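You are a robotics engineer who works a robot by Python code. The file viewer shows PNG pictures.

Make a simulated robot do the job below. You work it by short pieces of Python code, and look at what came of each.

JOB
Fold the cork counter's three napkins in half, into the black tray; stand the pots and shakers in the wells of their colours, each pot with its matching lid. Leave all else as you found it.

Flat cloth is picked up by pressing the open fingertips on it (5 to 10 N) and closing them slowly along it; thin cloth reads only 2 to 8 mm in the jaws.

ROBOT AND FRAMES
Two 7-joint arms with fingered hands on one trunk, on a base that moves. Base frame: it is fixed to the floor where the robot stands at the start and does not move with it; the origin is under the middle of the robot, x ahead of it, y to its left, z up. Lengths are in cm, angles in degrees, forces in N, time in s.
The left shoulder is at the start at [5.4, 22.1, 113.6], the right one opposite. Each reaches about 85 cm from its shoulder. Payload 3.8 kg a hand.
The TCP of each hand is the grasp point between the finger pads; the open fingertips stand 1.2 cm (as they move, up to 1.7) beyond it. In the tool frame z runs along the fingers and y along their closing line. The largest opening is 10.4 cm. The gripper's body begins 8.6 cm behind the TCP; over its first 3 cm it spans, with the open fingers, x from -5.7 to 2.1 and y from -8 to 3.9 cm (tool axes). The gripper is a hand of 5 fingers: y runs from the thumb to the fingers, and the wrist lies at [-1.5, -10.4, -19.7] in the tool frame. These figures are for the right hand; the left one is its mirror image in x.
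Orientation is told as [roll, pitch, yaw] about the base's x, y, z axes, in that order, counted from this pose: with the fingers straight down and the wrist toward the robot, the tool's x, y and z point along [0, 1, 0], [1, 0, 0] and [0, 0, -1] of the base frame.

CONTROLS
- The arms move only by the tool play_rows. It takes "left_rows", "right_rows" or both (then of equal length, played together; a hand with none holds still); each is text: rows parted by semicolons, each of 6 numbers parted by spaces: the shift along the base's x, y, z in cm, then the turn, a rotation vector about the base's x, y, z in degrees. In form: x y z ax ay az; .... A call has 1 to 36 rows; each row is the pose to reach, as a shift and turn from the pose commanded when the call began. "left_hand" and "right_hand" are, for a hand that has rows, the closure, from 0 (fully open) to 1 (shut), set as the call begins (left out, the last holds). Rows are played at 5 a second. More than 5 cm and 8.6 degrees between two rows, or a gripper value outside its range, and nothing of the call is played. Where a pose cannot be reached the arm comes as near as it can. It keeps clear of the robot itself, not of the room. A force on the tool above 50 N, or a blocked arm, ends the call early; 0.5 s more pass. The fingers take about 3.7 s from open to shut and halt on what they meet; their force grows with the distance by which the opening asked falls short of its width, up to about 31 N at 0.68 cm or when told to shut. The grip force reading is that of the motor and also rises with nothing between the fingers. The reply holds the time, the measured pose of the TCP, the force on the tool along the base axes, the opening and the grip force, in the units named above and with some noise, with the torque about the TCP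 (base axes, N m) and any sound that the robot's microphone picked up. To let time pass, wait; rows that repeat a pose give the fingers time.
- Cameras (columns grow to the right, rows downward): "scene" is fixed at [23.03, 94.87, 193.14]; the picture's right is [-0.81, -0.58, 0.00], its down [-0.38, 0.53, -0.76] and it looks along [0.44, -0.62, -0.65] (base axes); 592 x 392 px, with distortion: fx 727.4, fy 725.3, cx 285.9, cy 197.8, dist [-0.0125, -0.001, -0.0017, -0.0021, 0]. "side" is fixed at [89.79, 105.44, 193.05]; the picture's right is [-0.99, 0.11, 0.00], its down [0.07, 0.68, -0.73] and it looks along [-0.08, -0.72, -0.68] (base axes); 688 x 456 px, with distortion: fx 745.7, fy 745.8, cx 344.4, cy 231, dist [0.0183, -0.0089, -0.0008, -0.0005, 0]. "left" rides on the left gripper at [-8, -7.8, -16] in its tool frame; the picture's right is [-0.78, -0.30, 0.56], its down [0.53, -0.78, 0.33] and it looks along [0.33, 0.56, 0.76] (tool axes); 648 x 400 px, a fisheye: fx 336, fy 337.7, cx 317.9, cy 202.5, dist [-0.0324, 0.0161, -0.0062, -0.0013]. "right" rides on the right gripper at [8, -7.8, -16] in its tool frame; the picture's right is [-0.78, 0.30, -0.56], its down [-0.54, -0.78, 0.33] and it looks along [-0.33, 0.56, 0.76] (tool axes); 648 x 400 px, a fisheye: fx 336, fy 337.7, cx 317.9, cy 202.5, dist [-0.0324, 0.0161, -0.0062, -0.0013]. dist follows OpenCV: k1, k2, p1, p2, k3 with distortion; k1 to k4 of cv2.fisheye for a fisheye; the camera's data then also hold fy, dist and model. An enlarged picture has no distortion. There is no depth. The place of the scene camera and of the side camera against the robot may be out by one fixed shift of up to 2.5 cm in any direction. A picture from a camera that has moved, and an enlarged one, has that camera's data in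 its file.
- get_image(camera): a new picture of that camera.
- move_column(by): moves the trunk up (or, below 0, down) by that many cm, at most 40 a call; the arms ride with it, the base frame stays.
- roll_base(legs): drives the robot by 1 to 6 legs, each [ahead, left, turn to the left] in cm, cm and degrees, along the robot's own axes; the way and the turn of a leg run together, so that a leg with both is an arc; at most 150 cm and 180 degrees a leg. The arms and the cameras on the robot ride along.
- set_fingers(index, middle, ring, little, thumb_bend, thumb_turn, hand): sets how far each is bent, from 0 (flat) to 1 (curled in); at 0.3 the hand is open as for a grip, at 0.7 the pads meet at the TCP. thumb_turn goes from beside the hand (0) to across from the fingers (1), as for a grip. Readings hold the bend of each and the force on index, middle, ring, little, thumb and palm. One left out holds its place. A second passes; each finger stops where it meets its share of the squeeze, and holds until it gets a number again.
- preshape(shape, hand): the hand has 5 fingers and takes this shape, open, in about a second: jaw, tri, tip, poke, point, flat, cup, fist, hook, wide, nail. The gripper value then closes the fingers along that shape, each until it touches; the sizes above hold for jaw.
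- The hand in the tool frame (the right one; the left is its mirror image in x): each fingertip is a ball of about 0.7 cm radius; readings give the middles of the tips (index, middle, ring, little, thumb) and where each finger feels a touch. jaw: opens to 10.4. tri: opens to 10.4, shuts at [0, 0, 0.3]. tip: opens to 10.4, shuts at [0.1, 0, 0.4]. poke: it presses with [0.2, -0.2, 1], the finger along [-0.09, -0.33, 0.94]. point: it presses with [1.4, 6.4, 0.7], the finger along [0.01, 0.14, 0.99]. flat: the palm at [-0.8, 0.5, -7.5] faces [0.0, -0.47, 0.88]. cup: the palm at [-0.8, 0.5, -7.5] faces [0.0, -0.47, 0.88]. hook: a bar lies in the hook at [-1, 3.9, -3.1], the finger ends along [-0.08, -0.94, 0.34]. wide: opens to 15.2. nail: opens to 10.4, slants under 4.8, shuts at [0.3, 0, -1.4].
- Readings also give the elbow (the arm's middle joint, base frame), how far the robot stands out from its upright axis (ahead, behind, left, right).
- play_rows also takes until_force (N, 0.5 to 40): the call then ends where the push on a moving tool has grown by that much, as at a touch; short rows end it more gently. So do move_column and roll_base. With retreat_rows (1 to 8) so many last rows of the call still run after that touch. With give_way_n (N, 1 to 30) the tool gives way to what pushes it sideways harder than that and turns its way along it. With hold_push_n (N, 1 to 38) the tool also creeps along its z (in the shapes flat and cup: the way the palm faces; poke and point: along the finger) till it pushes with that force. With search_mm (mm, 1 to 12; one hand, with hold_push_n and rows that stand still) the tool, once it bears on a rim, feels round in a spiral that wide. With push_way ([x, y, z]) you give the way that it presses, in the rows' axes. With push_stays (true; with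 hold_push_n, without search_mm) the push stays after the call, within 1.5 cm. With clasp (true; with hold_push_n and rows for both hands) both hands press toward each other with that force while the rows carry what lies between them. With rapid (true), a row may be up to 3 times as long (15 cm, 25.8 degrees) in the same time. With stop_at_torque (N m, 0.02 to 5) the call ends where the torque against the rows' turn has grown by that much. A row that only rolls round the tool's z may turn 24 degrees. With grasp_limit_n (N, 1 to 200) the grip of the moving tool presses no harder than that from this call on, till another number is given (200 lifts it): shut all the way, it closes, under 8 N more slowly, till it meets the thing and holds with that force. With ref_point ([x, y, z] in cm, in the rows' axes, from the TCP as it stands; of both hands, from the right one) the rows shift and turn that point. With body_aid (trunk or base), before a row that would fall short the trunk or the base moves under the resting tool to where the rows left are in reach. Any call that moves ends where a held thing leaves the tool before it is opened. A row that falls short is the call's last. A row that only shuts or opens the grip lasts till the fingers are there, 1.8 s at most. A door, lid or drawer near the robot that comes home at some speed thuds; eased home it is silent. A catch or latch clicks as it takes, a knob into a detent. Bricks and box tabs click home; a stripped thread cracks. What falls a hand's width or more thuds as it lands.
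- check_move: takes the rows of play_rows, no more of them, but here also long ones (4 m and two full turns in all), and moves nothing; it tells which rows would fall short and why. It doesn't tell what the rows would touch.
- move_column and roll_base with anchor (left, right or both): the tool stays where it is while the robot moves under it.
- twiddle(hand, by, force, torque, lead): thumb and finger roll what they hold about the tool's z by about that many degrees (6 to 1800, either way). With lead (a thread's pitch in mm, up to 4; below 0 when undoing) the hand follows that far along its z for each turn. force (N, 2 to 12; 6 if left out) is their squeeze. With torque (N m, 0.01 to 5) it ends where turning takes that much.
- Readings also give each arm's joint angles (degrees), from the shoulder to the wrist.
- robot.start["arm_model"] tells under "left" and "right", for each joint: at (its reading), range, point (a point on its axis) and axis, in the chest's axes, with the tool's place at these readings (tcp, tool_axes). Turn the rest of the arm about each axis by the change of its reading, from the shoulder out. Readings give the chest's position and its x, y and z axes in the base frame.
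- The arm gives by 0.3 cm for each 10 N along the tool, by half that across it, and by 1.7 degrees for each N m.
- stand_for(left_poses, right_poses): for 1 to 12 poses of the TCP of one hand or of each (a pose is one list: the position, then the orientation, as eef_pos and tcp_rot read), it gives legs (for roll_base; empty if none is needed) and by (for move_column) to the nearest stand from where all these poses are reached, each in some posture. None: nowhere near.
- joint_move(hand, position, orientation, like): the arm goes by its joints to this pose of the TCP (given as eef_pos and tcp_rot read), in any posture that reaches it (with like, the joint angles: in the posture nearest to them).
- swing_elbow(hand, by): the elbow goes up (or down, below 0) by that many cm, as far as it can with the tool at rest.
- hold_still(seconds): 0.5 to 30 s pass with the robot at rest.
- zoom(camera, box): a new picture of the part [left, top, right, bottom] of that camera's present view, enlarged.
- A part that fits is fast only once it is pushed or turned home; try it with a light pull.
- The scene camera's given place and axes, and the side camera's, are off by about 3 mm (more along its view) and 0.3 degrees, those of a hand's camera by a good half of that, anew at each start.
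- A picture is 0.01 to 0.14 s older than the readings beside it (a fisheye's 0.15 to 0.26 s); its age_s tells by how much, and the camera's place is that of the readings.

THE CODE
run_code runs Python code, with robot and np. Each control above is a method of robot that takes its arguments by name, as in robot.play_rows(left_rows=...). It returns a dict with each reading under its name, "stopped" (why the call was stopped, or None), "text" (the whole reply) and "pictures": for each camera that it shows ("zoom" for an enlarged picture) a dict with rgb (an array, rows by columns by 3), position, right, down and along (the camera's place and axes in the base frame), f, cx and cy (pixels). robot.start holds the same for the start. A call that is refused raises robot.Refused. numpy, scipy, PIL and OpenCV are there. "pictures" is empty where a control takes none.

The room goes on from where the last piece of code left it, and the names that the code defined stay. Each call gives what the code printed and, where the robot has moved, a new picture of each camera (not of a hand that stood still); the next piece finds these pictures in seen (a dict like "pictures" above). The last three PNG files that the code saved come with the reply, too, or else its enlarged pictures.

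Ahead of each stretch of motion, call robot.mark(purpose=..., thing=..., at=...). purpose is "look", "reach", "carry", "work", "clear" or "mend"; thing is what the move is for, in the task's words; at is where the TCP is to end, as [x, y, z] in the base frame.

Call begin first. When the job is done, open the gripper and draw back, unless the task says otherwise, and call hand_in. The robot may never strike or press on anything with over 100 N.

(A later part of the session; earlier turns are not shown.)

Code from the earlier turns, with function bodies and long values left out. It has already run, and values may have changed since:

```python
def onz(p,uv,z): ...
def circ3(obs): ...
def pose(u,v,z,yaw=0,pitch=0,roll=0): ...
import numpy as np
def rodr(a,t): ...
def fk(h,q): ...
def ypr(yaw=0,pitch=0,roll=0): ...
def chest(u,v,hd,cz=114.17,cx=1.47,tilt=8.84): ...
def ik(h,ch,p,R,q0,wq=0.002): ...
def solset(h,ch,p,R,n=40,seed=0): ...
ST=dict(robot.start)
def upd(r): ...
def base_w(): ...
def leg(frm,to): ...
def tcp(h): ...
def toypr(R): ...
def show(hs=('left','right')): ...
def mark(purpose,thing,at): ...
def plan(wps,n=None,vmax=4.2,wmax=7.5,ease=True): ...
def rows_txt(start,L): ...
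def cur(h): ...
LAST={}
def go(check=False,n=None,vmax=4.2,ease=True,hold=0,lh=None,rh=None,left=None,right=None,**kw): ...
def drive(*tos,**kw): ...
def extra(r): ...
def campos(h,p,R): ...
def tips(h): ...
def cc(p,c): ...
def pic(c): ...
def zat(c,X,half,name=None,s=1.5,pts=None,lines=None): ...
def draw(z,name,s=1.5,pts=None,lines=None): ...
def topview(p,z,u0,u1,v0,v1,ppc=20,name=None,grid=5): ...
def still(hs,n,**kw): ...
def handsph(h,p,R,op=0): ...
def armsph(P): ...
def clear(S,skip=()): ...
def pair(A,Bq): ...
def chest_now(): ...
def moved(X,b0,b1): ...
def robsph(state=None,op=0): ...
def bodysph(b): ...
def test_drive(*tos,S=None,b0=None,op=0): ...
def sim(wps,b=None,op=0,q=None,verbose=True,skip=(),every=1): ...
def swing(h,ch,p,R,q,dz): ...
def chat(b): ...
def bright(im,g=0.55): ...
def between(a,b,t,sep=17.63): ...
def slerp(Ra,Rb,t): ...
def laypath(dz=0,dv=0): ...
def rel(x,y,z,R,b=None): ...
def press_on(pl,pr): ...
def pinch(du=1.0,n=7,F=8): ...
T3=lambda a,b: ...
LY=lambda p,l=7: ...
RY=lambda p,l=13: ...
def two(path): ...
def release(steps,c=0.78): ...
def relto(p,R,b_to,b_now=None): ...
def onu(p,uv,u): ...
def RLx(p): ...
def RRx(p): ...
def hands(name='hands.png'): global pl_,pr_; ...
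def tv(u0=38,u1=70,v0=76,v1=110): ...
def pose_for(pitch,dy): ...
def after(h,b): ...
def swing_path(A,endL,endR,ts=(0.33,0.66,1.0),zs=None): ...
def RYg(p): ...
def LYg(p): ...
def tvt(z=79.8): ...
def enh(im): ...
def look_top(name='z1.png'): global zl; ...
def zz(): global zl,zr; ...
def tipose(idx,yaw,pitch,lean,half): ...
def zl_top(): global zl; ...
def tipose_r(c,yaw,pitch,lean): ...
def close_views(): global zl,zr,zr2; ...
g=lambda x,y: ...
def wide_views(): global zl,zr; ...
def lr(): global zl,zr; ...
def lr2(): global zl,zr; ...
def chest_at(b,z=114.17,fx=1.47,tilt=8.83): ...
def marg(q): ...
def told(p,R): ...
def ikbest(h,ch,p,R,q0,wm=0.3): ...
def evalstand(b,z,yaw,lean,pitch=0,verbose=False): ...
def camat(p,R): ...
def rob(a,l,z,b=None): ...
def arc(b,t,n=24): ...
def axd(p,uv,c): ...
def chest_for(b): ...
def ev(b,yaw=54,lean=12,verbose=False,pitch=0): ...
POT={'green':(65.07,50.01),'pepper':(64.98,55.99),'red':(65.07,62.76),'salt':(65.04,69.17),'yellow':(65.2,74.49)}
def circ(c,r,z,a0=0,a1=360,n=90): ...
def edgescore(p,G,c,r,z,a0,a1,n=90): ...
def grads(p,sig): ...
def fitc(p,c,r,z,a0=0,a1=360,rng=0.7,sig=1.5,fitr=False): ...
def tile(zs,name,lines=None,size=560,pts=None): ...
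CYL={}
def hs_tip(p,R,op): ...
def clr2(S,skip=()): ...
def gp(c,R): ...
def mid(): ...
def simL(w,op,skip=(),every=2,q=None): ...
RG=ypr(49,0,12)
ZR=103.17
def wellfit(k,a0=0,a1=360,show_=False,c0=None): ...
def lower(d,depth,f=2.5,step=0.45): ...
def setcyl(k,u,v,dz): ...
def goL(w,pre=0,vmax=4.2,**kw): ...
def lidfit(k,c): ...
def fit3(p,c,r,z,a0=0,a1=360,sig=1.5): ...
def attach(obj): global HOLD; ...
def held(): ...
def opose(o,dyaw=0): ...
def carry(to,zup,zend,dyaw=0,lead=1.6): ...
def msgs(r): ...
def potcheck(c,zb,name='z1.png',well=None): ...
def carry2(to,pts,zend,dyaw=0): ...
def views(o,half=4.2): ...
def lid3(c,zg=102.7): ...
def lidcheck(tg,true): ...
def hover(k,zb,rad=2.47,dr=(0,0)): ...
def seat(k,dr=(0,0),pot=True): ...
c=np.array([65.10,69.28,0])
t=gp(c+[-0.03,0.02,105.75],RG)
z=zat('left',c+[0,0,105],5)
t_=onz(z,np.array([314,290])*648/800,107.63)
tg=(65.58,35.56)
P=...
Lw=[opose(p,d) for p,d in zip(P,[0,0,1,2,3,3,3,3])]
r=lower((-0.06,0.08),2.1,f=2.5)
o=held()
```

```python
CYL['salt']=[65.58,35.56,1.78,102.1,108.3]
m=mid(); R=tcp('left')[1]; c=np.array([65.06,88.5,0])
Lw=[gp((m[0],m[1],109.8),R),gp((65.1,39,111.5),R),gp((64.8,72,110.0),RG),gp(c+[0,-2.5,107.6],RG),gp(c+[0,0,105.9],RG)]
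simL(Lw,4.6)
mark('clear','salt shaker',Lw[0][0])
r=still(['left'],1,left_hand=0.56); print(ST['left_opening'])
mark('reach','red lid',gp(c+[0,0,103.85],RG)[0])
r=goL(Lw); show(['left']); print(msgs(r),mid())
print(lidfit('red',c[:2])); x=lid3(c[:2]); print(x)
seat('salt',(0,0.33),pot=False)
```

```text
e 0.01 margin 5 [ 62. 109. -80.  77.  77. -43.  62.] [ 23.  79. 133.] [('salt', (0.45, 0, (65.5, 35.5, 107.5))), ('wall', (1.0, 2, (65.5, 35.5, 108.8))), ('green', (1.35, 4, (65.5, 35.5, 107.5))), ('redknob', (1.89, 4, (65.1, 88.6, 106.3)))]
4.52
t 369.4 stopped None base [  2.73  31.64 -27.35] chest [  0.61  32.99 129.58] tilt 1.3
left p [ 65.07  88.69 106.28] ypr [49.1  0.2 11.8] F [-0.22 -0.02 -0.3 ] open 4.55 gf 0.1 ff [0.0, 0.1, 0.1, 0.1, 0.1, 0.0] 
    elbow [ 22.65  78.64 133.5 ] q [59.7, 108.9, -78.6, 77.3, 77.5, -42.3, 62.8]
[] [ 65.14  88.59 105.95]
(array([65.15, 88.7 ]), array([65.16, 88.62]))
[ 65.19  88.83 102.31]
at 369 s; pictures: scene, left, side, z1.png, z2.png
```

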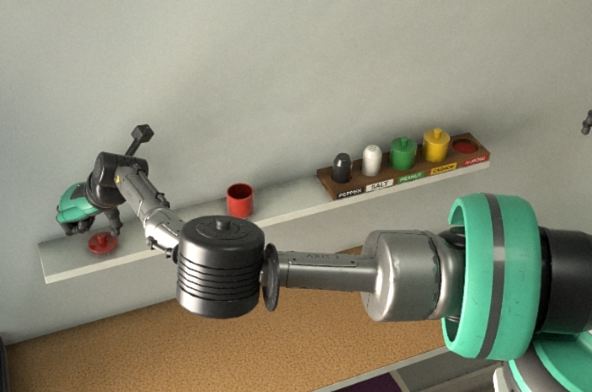

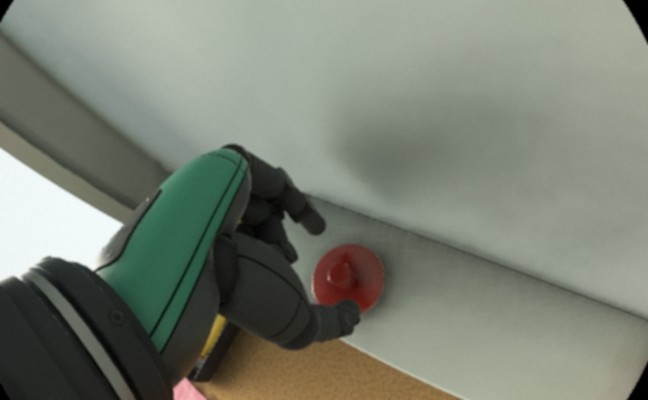

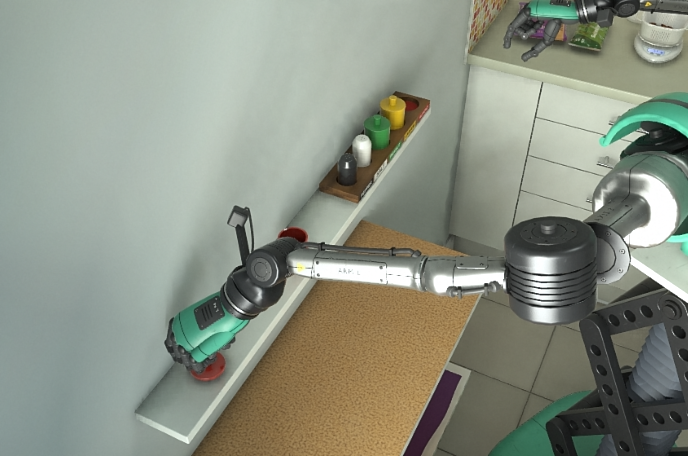

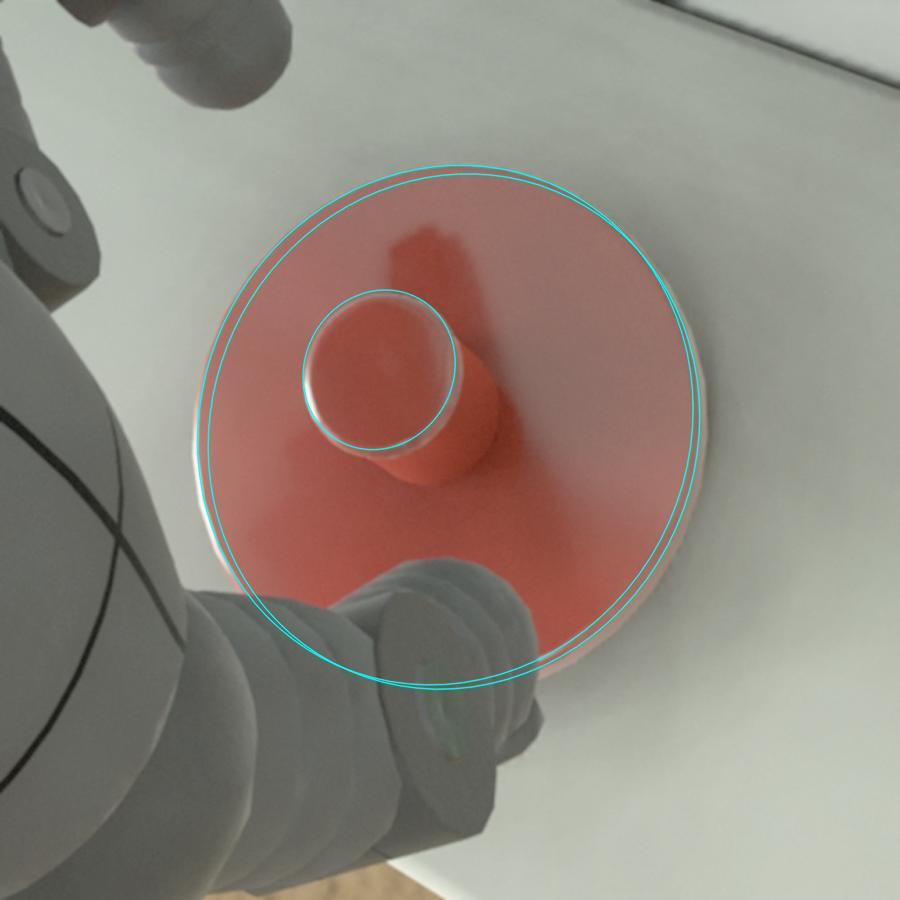

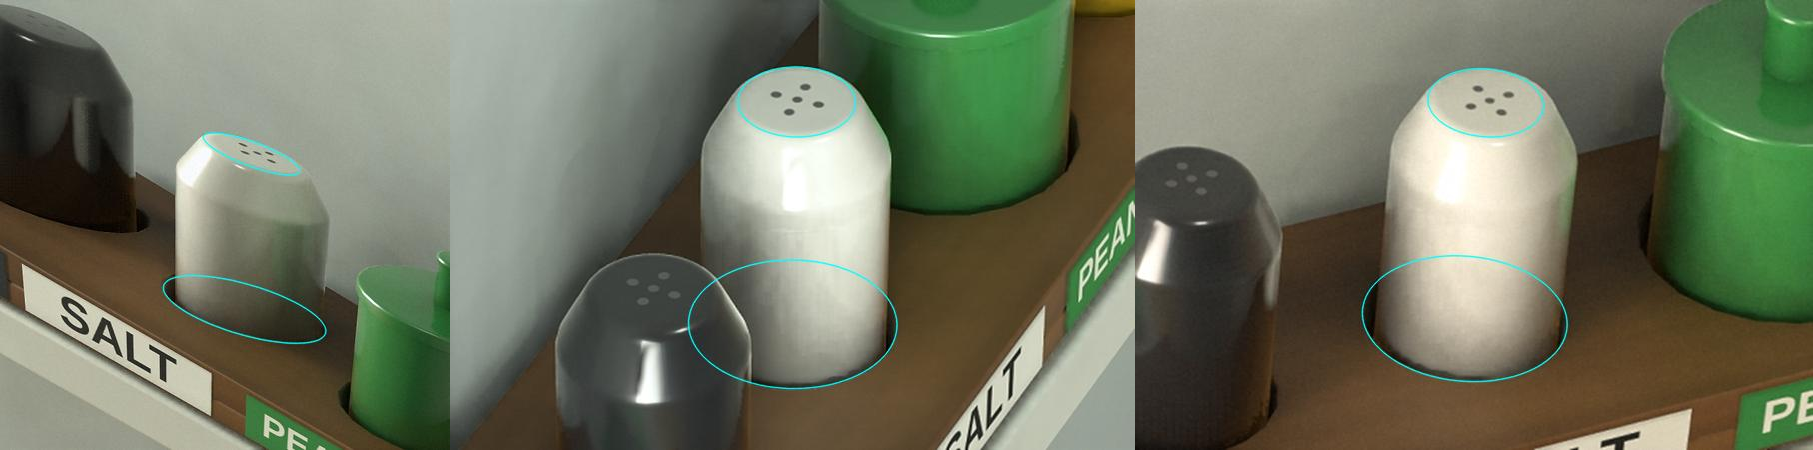

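```python
r=go(left=[((64.97,88.62,104.25),RG)],n=5,lh=0.74,until_force=2.5); print(r['stopped'],tcp('left')[0],ST['left_opening'],ST['left_finger forces'])
assert not r['stopped']
r=still(['left'],1,left_hand=1,grasp_limit_n=12); show(['left']); print(mid(),r.get('left_touch'))
assert 0.7<ST['left_opening']<1.4 and ST['left_grasp_force']>8
c=np.array([65.15,88.68]); z=zat('left',[c[0],c[1],103],4); f1=fitc(z,c,2.58,102.55,-140,60,rng=0.3); f2=fitc(z,c,0.75,104.23,rng=0.3); print(f1,f2)
tile([z],'z3.png',[[circ(f1,2.58,102.55),circ(f2,0.75,104.23)]],600)
z=zat('scene',[65.07,62.76,106],4.5); fr=fitc(z,POT['red'],2.47,106.58,rng=0.6); print('red pot',fr)
assert np.linalg.norm(fr-POT['red'])<0.25
o=(f1+f2)/2; attach((o[0],o[1],101.5))
for k in('redlid','redknob'): CYL.pop(k,None)
tg=(65.1,62.7)
Lw=[opose(p) for p in[(o[0],o[1]-0.1,103.4),(o[0],o[1]-4,106.0),(65.1,70,107.9),(65.1,64.5,107.9),(tg[0],tg[1],107.25)]]
simL(Lw,1.1)
mark('carry','red lid',opose((*tg,105.5))[0])
r=goL(Lw,vmax=3.6); show(['left']); o=held(); print(o,msgs(r))
lidcheck(tg,POT['red'])
```

```text
None [ 64.97  88.69 104.24] 2.84 [0.0, 0.0, 0.0, 0.0, 0.1, 0.1]
t 372.5 stopped None base [  2.72  31.63 -27.35] chest [  0.6   32.97 129.58] tilt 1.3
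left p [ 64.96  88.7  104.25] ypr [49.2  0.2 11.8] F [-0.28 -0.3   0.4 ] open 1.3 gf 12.1 ff [10.0, 0.1, 0.0, 0.1, 10.1, 0.0] 
    elbow [ 23.12  78.47 133.2 ] q [58.7, 107.9, -81.0, 76.8, 76.8, -39.3, 64.8]
[ 64.93  88.58 103.99] [[-0.12, 0.7, 0.27], None, None, None, [-0.15, -0.66, 0.19]]
[65.18 88.67] [65.21 88.62]
red pot [65.05 62.76]
e 0.01 margin 33 [ 59.  99. -62. 111.  55. -76. 100.] [ 27.  77. 132.] [('wall', (1.9, 2, (65.0, 88.6, 105.0))), ('red', (2.7, 0, (64.9, 62.8, 110.0))), ('pepper', (16.91, 5, (64.9, 62.8, 110.0)))]
t 375.0 stopped None base [  2.72  31.63 -27.35] chest [  0.62  32.95 129.56] tilt 1.3
left p [ 64.84  62.77 109.96] ypr [49.2  0.4 11.6] F [-0.05  0.08  0.  ] open 1.28 gf 12.2 ff [10.0, 0.0, 0.1, 0.1, 10.2, 0.1] 
    elbow [ 26.96  77.15 131.71] q [59.4, 99.0, -62.1, 110.8, 54.6, -76.4, 99.8]
[ 65.07  62.73 107.21] []
at 375 s; pictures: scene, left, side, z3.png, z1.png, z2.png
```

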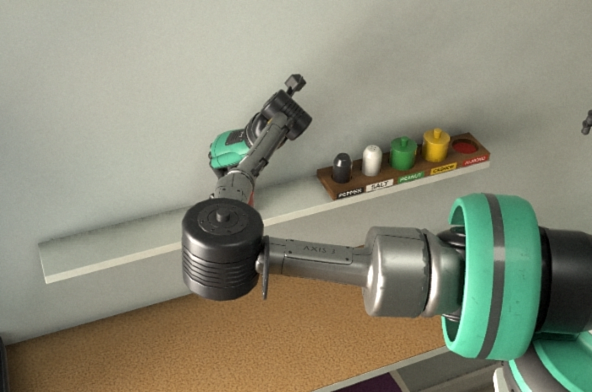

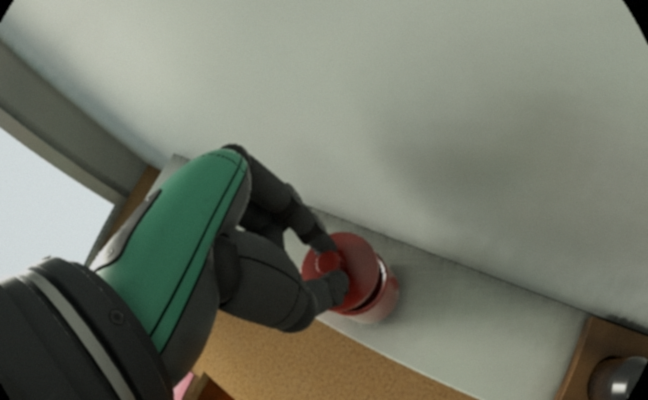

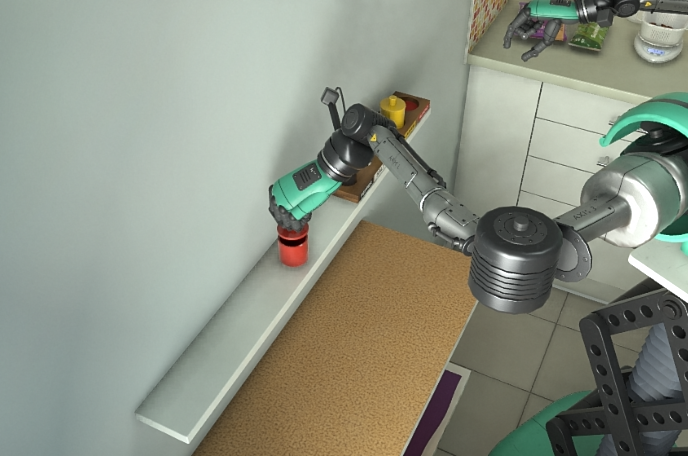

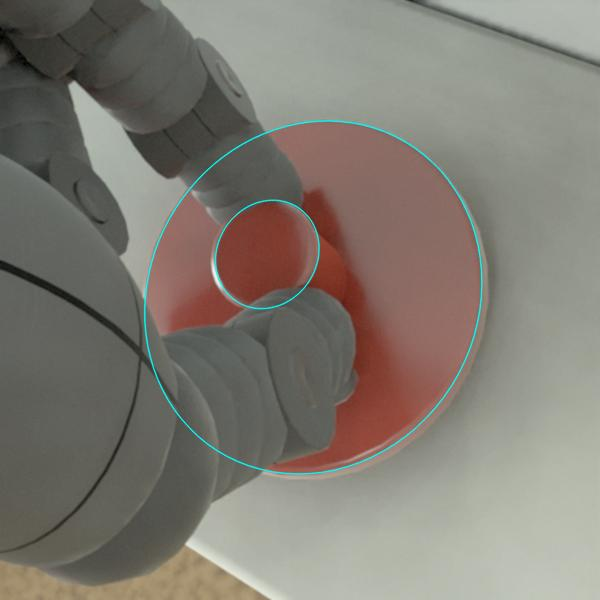

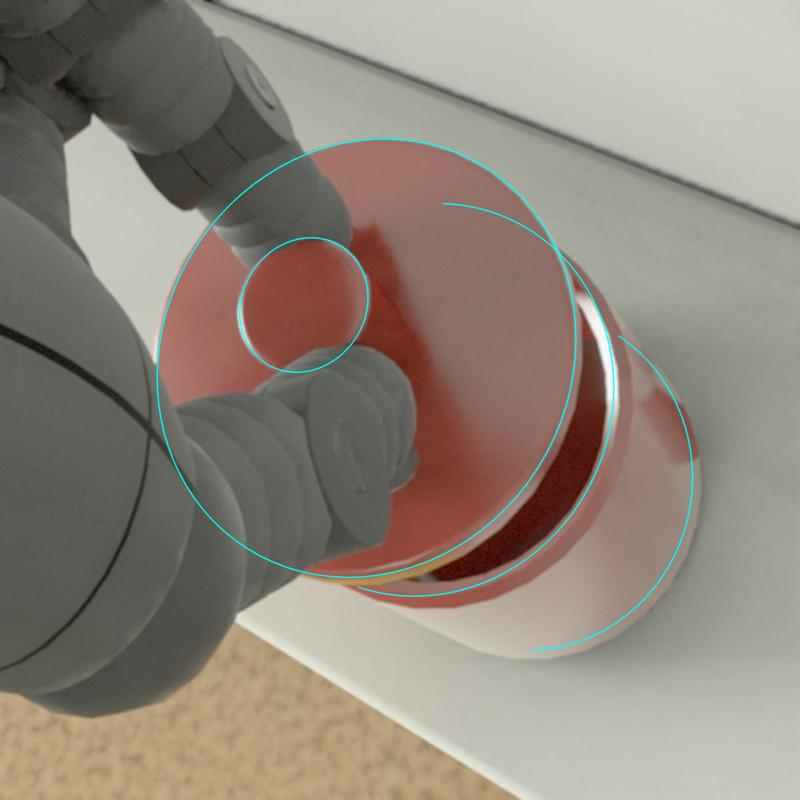

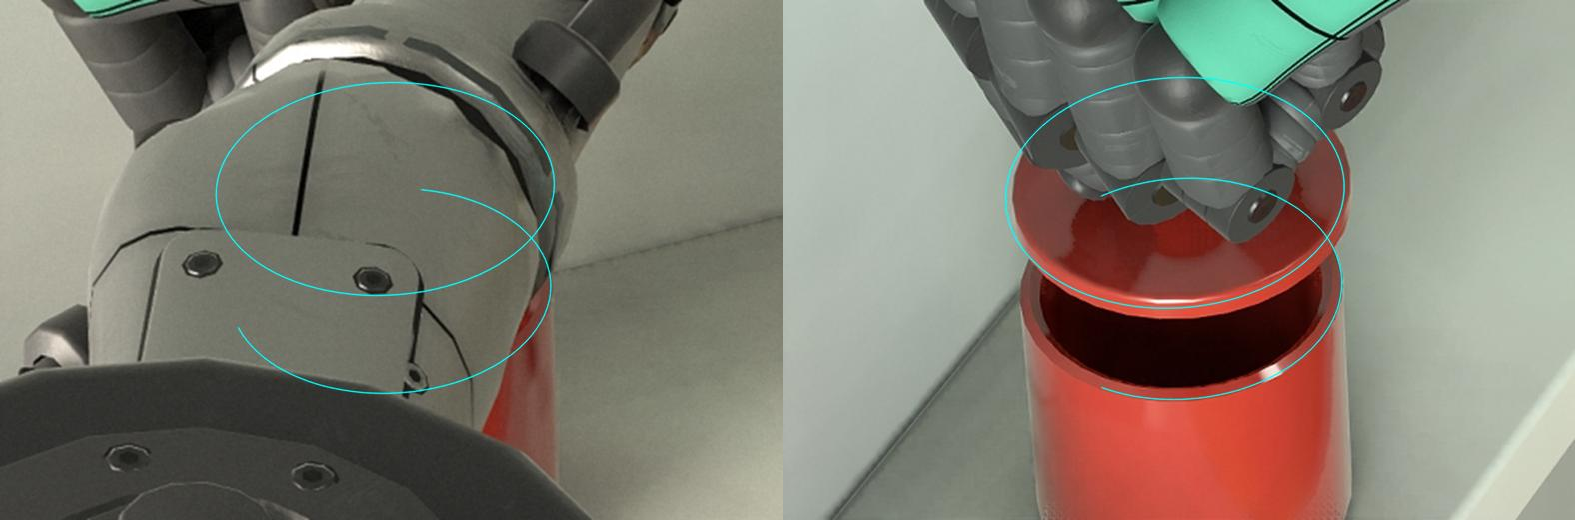

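```python
r=lower((0.08,0.0),2.6,f=4); show(['left']); o=held(); print(o,msgs(r))
tile([zat(c_,o+[0,0,0],4) for c_ in('left','side')],'z2.png',None,560)
```

```text
t 376.8 stopped stopped in row 6 (left hand): the force on the tool changed by as much as was asked; the commanded pose now lies on the row's line, as far along as the tool got base [  2.73  31.64 -27.35] chest [  0.65  32.98 129.55] tilt 1.3
left p [ 65.01  62.79 108.05] ypr [49.1  0.3 11.7] F [ 0.08 -0.31  1.  ] open 1.3 gf 11.8 ff [11.0, 0.0, 0.1, 0.0, 11.0, 0.1] 
    elbow [ 27.15  77.02 131.49] q [57.8, 98.5, -63.5, 110.3, 53.1, -74.0, 101.6]
[ 65.24  62.74 105.3 ] ["stopped in row 6 (left hand): the force on the tool changed by as much as was asked; the commanded pose now lies on the row's line, as far along as the tool got"]
at 377 s; pictures: scene, left, side, z2.png
```

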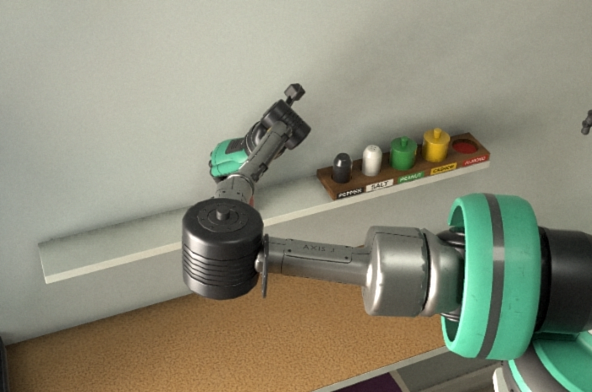

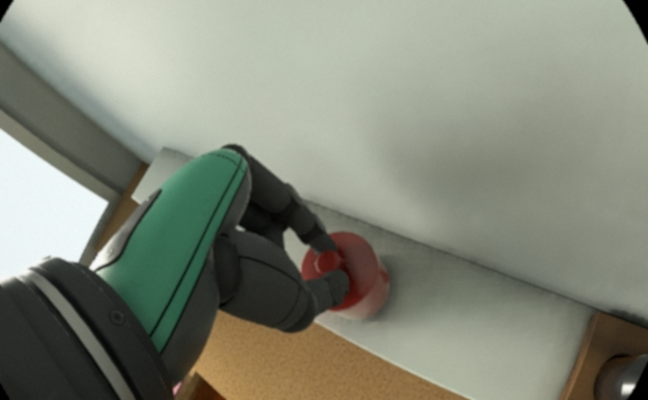

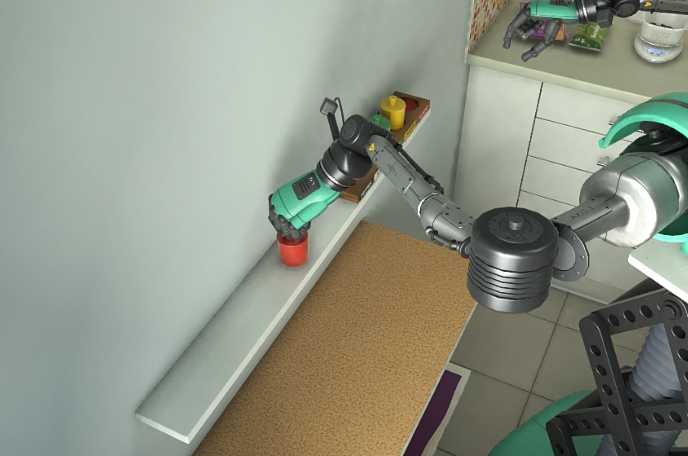

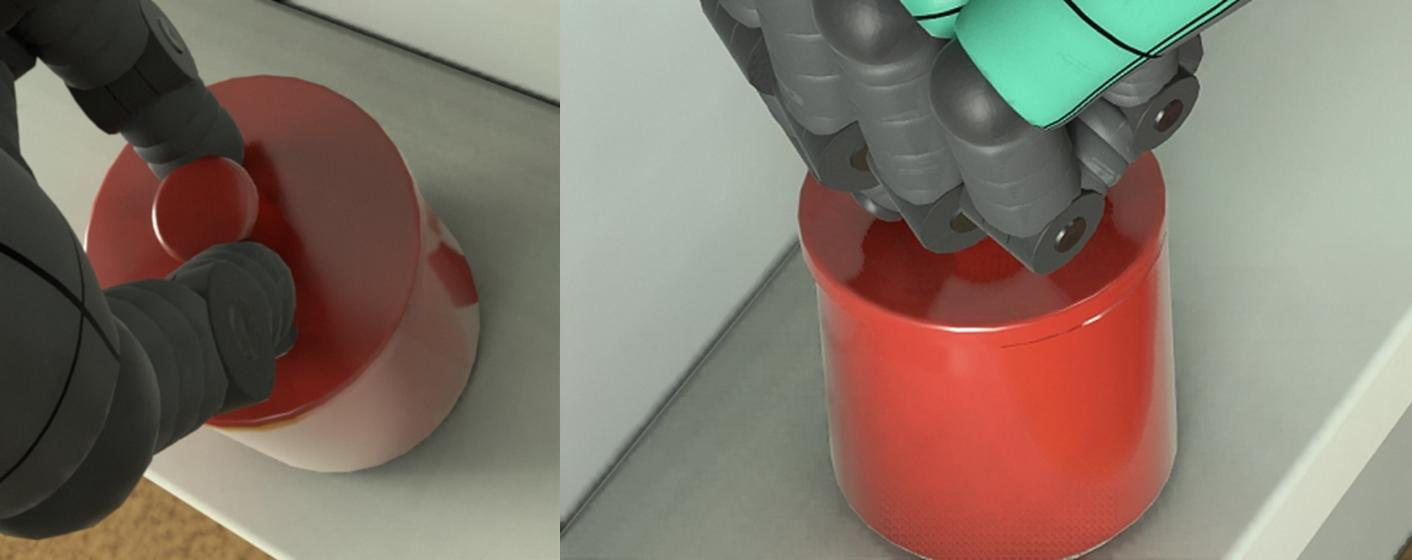

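```python
mark('reach','red pot',(65.05,62.75,105.72))
r=still(['left'],1,left_hand=0.435); print(ST['left_opening'],msgs(r))
assert ST['left_opening']>5.7
p,R=tcp('left')
r=lower((65.05-p[0],62.76-p[1]),p[2]-105.72,f=3,step=0.6); print(r['stopped'],mid())
assert not r['stopped']
r=still(['left'],1,left_hand=1,grasp_limit_n=14); show(['left']); print(mid(),r.get('left_touch'))
f=potcheck((65.1,62.72),101.4)
```

```text
5.8 []
None [ 65.07  62.74 105.41]
t 381.6 stopped None base [  2.72  31.63 -27.35] chest [  0.6   32.97 129.56] tilt 1.3
left p [ 65.03  62.83 105.73] ypr [49.1  0.3 11.6] F [0.  0.  0.4] open 4.29 gf 14.3 ff [12.5, 0.0, 0.0, 0.0, 12.4, 0.0] 
    elbow [ 27.47  76.87 131.21] q [55.9, 97.7, -65.4, 109.6, 51.1, -71.4, 103.9]
[ 65.01  62.73 105.41] [[0.13, 2.43, 0.46], None, None, None, [-0.14, -2.54, 0.34]]
disc [65.15 62.78] knob [65.18 62.69]
at 382 s; pictures: scene, left, side, z1.png
```

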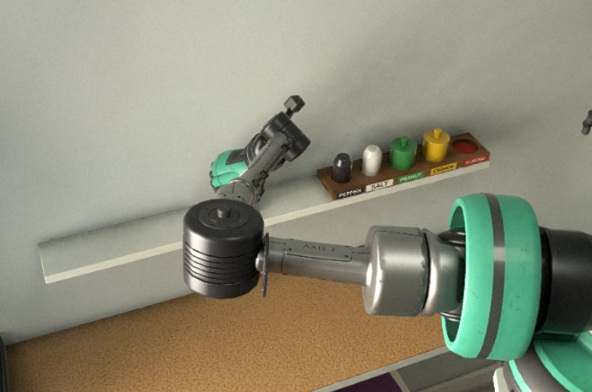

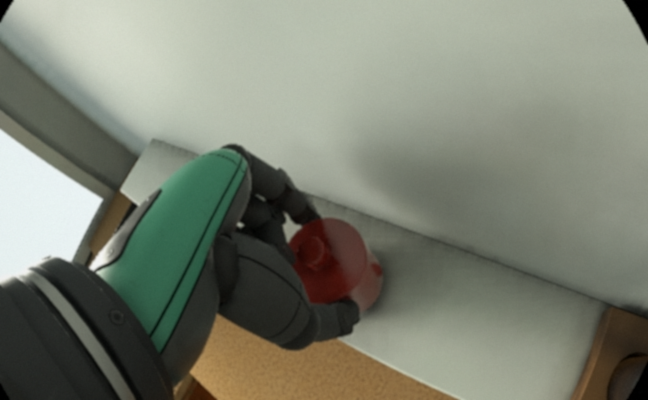

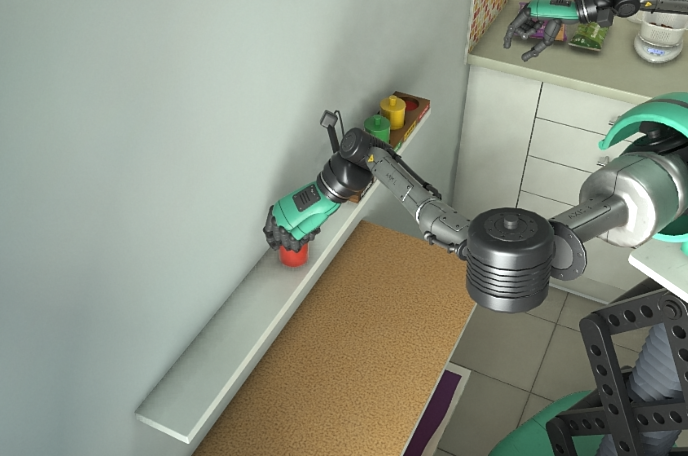

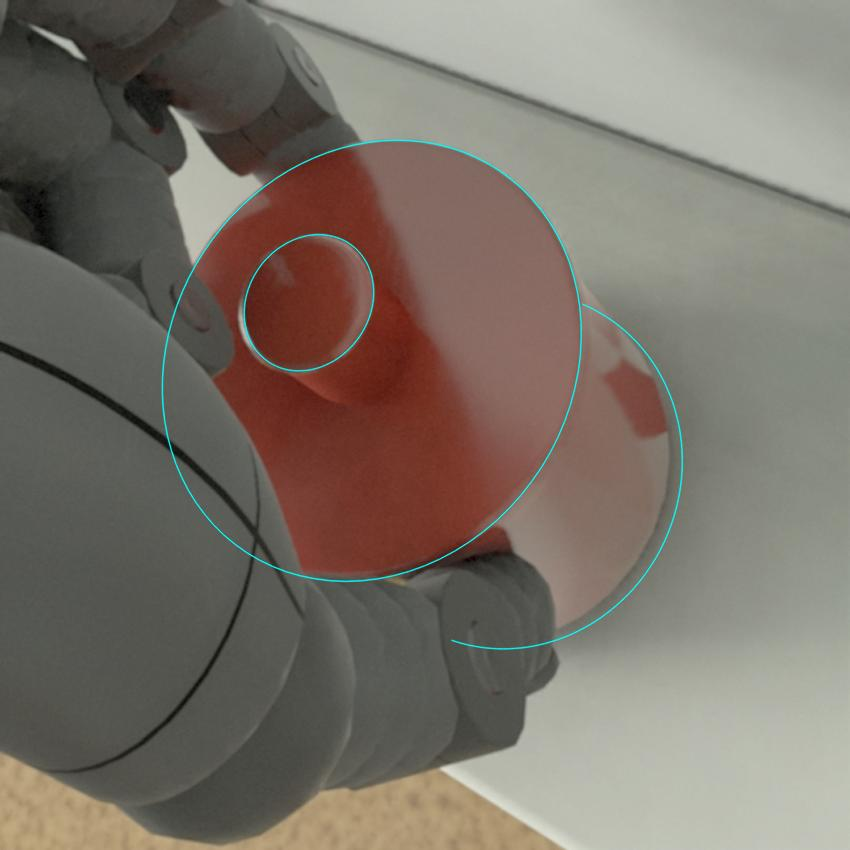

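```python
attach((65.14,62.79,101.4)); tg=(65.68,13.9)
P=[(65.14,62.7,103.2),(65.1,57,107.2),(65.0,48,109.9),(65.1,32,110.8),(65.3,22,110.7),(65.55,16.7,110.4),(tg[0],tg[1]+0.2,107.8),(tg[0],tg[1],105.8),(tg[0],tg[1],ZR+0.3)]
Lw=[opose(p,d) for p,d in zip(P,[0,0,1,2,3,3,3,3,3])]
simL(Lw,4.3,skip=('red',)); out=go(left=Lw,check=True,vmax=3.6)
print(np.array([p+R@HOLD[0] for p,R in LAST['left']]).round(1).tolist())
txt=robot.check_move(left_rows=rows_txt(cur('left'),out['left']))['text']
assert txt.startswith('every row')
mark('carry','red pot',opose((*tg,101.95),3)[0])
r=goL(Lw,vmax=3.6); show(['left']); o=held(); print(o,msgs(r))
zs=hover('red',o[2]+0.85,dr=(-0.18,-0.02))
```

```text
e 0.00 margin 1 [  83.    9.  -78.   52.   39. -103.  120.] [ 41.  39. 126.] [('wall', (1.0, 2, (65.5, 15.1, 113.8))), ('yellow', (2.17, 0, (65.6, 13.9, 107.8))), ('yk', (2.29, 14, (65.6, 13.9, 107.8))), ('gk', (5.04, 0, (65.1, 26.5, 115.1)))]
18 rows; every row is in reach
left fingertips at the last pose, as now bent (base frame): [[65.4, -22.8, 107.4], [61.7, -22.1, 112.8], [60.8, -20.5, 113.2], [60.3, -19.4, 113.6], [59.9, -24.8, 107.4]]
[[65.1, 62.7, 103.0], [65.1, 61.5, 105.0], [65.1, 57.9, 106.8], [65.1, 54.7, 108.2], [65.0, 51.3, 109.3], [65.0, 47.9, 109.9], [65.0, 44.4, 110.2], [65.0, 41.0, 110.5], [65.0, 37.4, 110.7], [65.1, 33.9, 110.8], [65.1, 30.5, 110.8], [65.2, 27.0, 110.8], [65.3, 23.5, 110.7], [65.4, 19.9, 110.6], [65.6, 16.6, 110.4], [65.7, 14.1, 107.8], [65.7, 13.9, 105.0], [65.7, 13.9, 103.5]]
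t 385.8 stopped None base [  2.72  31.64 -27.35] chest [  0.6   32.92 129.58] tilt 1.3
left p [ 65.5   13.94 107.75] ypr [52.3  0.6 11.5] F [-0.26 -0.52 -0.9 ] open 4.21 gf 13.9 ff [13.0, 0.1, 0.0, 0.1, 12.9, 0.0] 
    elbow [ 40.6   38.59 125.11] q [81.2, 8.2, -75.1, 52.3, 35.5, -104.2, 119.4]
[ 65.62  13.93 103.42] []
at 386 s; pictures: scene, left, side, z2.png
```

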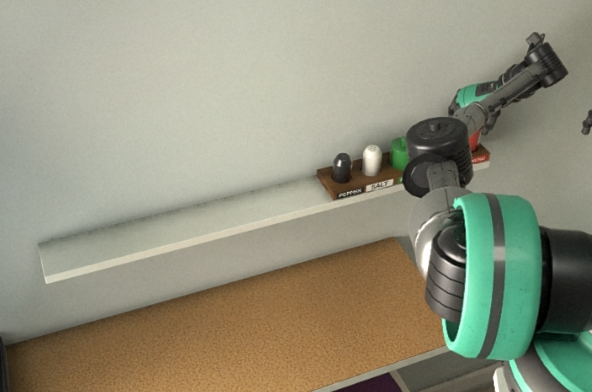

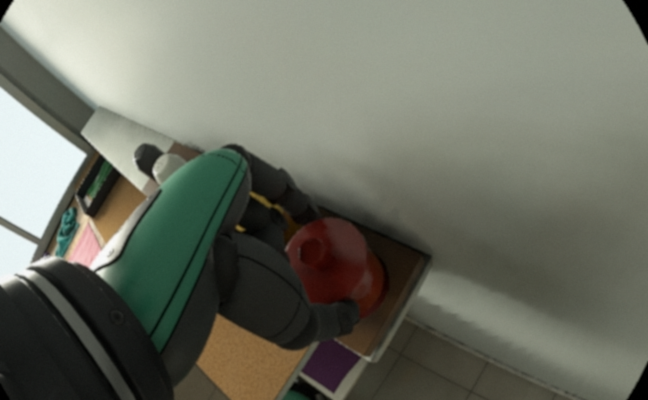

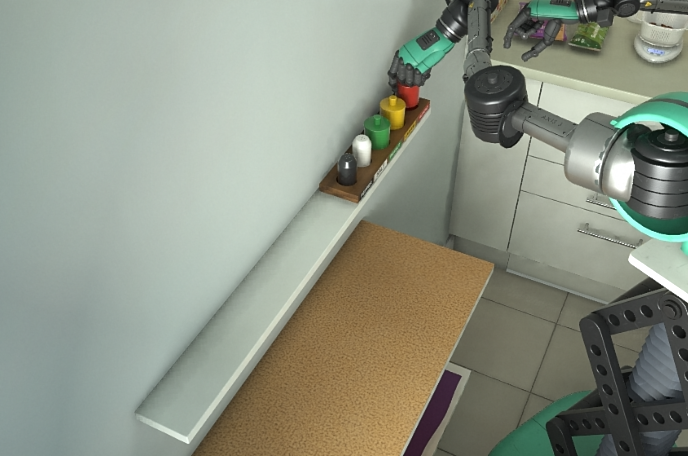

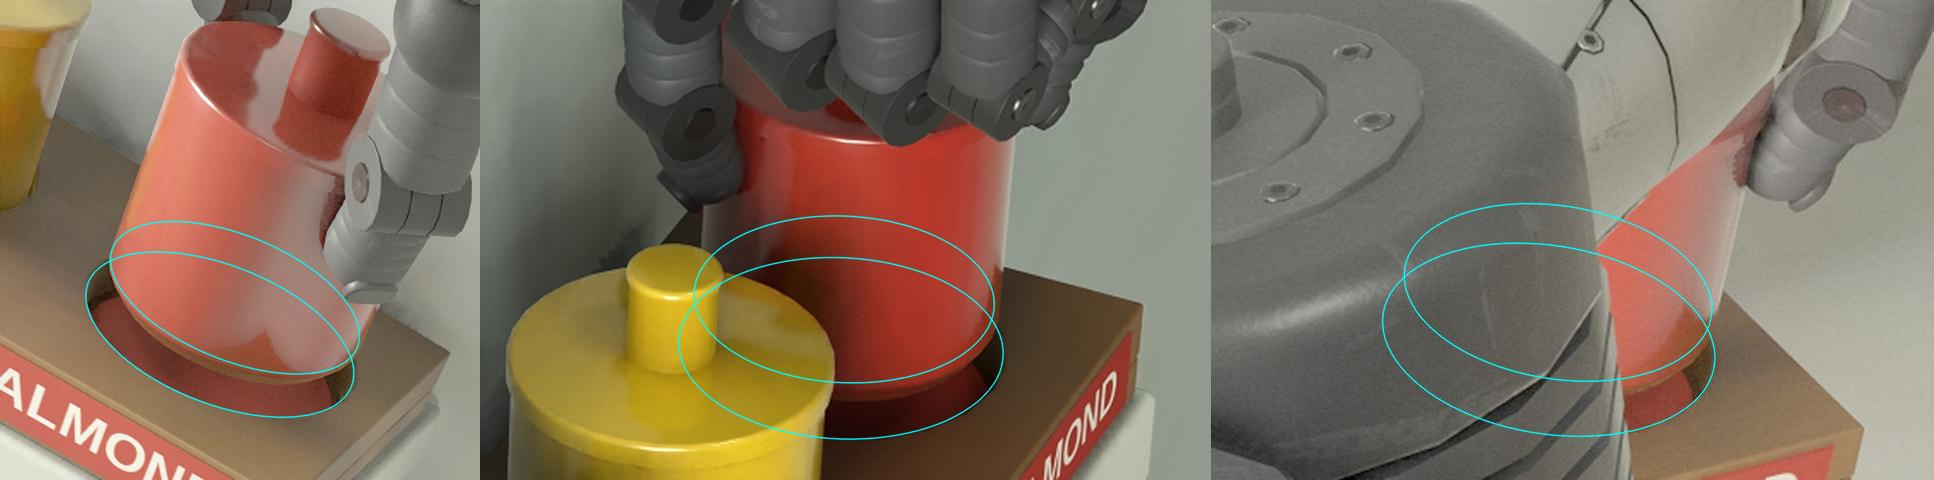

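```python
r=lower((0.07,0.03),2.1,f=2.5); show(['left']); o=held(); print(o,msgs(r)); seat('red',(-0.18,-0.02))
```

```text
t 387.4 stopped stopped in row 5 (left hand): the force on the tool changed by as much as was asked; the commanded pose now lies on the row's line, as far along as the tool got base [  2.73  31.64 -27.35] chest [  0.63  32.95 129.58] tilt 1.3
left p [ 65.65  13.94 106.29] ypr [52.3  0.6 11.5] F [ 0.17  0.11 -0.3 ] open 4.21 gf 14.1 ff [13.6, 0.1, 0.0, 0.0, 13.3, 0.1] 
    elbow [ 40.43  38.49 124.41] q [79.9, 7.8, -75.2, 51.3, 34.7, -102.9, 119.7]
[ 65.77  13.94 101.96] ["stopped in row 5 (left hand): the force on the tool changed by as much as was asked; the commanded pose now lies on the row's line, as far along as the tool got"]
at 387 s; pictures: scene, left, side, z2.png
```

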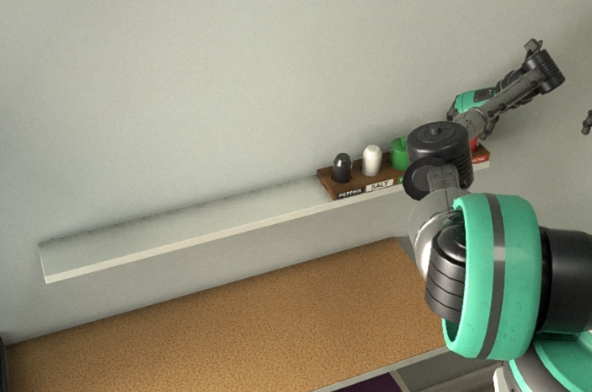

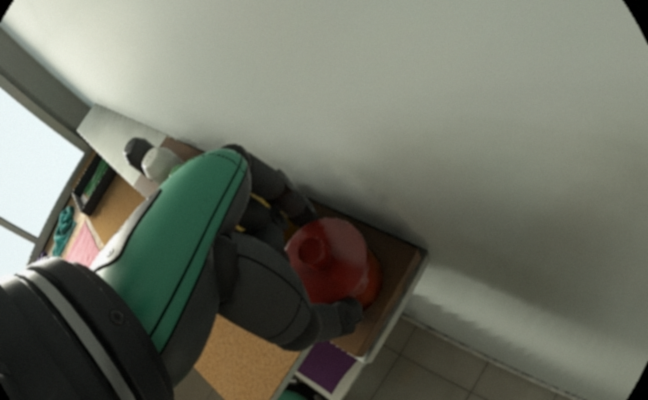

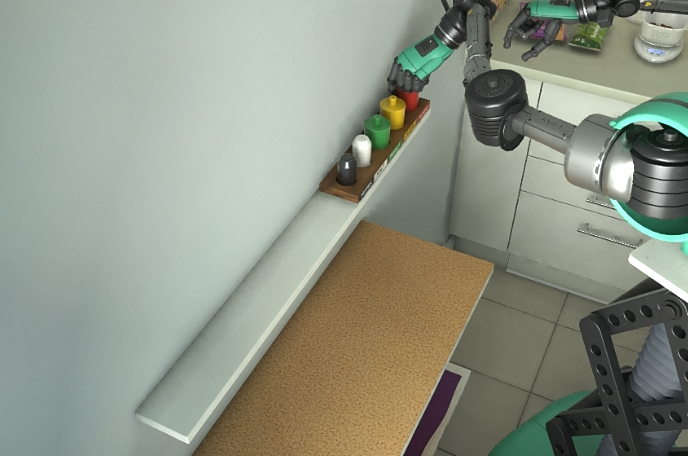

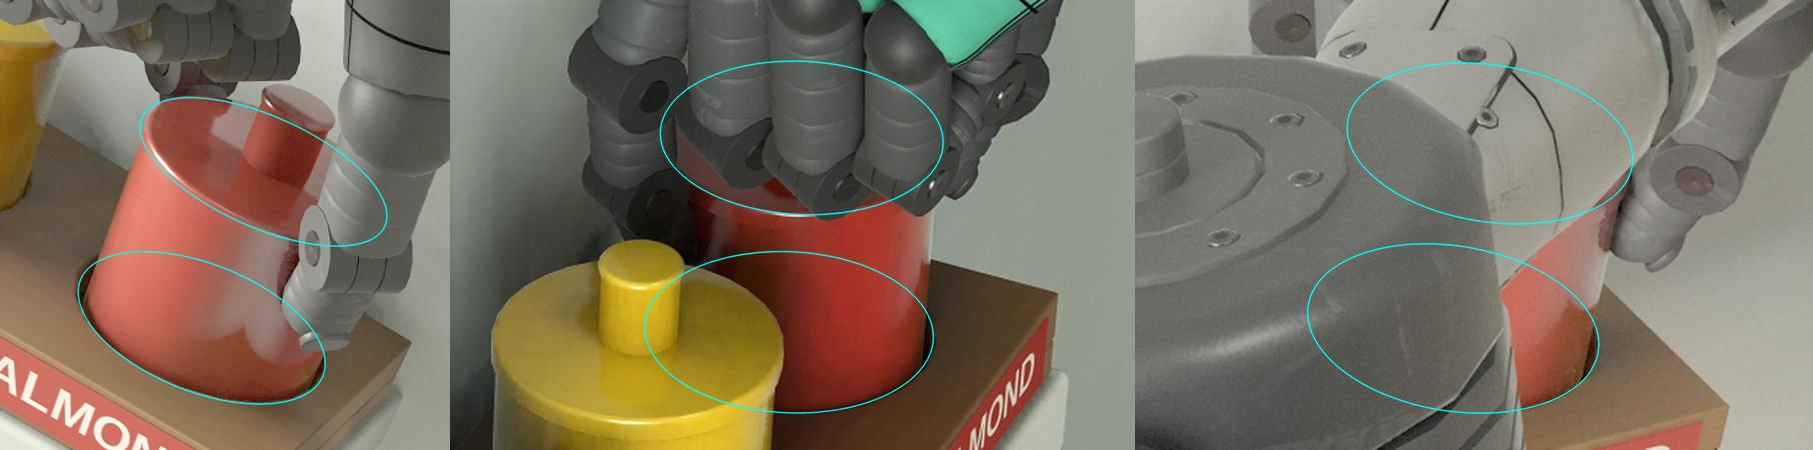

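```python
CYL['red']=[65.75,13.93,2.58,102,107.2]; CYL['rk']=[65.75,13.93,0.75,102,108.85]
m=mid(); R=tcp('left')[1]
Lw=[gp((m[0],m[1],110.2),R),gp((62.5,16,113),R),gp((47,30,113),ypr(42,4,10))]
simL(Lw,5.8); go(left=Lw,check=True)
mark('clear','red pot',Lw[-1][0])
r=still(['left'],1,left_hand=0.45); print(ST['left_opening'])
r=goL(Lw); show(); print(msgs(r))
a=zat('side',[65.5,28,105],12); b=zat('right',[65.5,24,105],15); c=zat('left',[55,120,79.5],17)
tile([a],'z1.png',None,800); tile([b],'z2.png',None,800); tile([c],'z3.png',None,800)
```

```text
e 0.02 margin 1 [ 108.   46. -102.  128.   70. -114.  149.] [ 42.  58. 135.] [('red', (0.29, 0, (65.7, 13.9, 107.0))), ('wall', (0.7, 2, (65.7, 13.9, 107.0))), ('rk', (0.77, 9, (65.7, 13.9, 107.0))), ('yk', (3.8, 0, (61.8, 16.6, 113.4)))]
10 rows; every row is in reach
left fingertips at the last pose, as now bent (base frame): [[58.6, 0.4, 113.1], [54.9, 1.6, 119.0], [54.4, 3.3, 119.2], [54.0, 4.6, 119.6], [52.8, -0.6, 112.8]]
5.77
t 391.6 stopped None base [  2.72  31.64 -27.35] chest [  0.61  32.94 129.6 ] tilt 1.3
left p [ 46.99  30.09 113.38] ypr [41.8  4.  10.2] F [-0.41  0.09  0.2 ] open 5.74 gf 0.1 ff [0.0, 0.0, 0.0, 0.1, 0.0, 0.1] 
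    elbow [ 42.16  57.76 135.41] q [108.1, 46.2, -102.2, 128.4, 70.0, -113.8, 149.0]
right p [ 47.44  -0.39 113.03] ypr [ 8.4 25.9 -7.9] F [ 0.44  0.05 -0.3 ] open 2.93 gf 0.0 ff [0.0, 0.0, 0.1, 0.1, 0.0, 0.0] 
    elbow [ -1.03 -16.83 123.6 ] q [69.7, 56.5, -70.7, 110.2, -119.2, 33.7, -150.3]
[]
at 392 s; pictures: scene, left, side, z1.png, z2.png, z3.png
```

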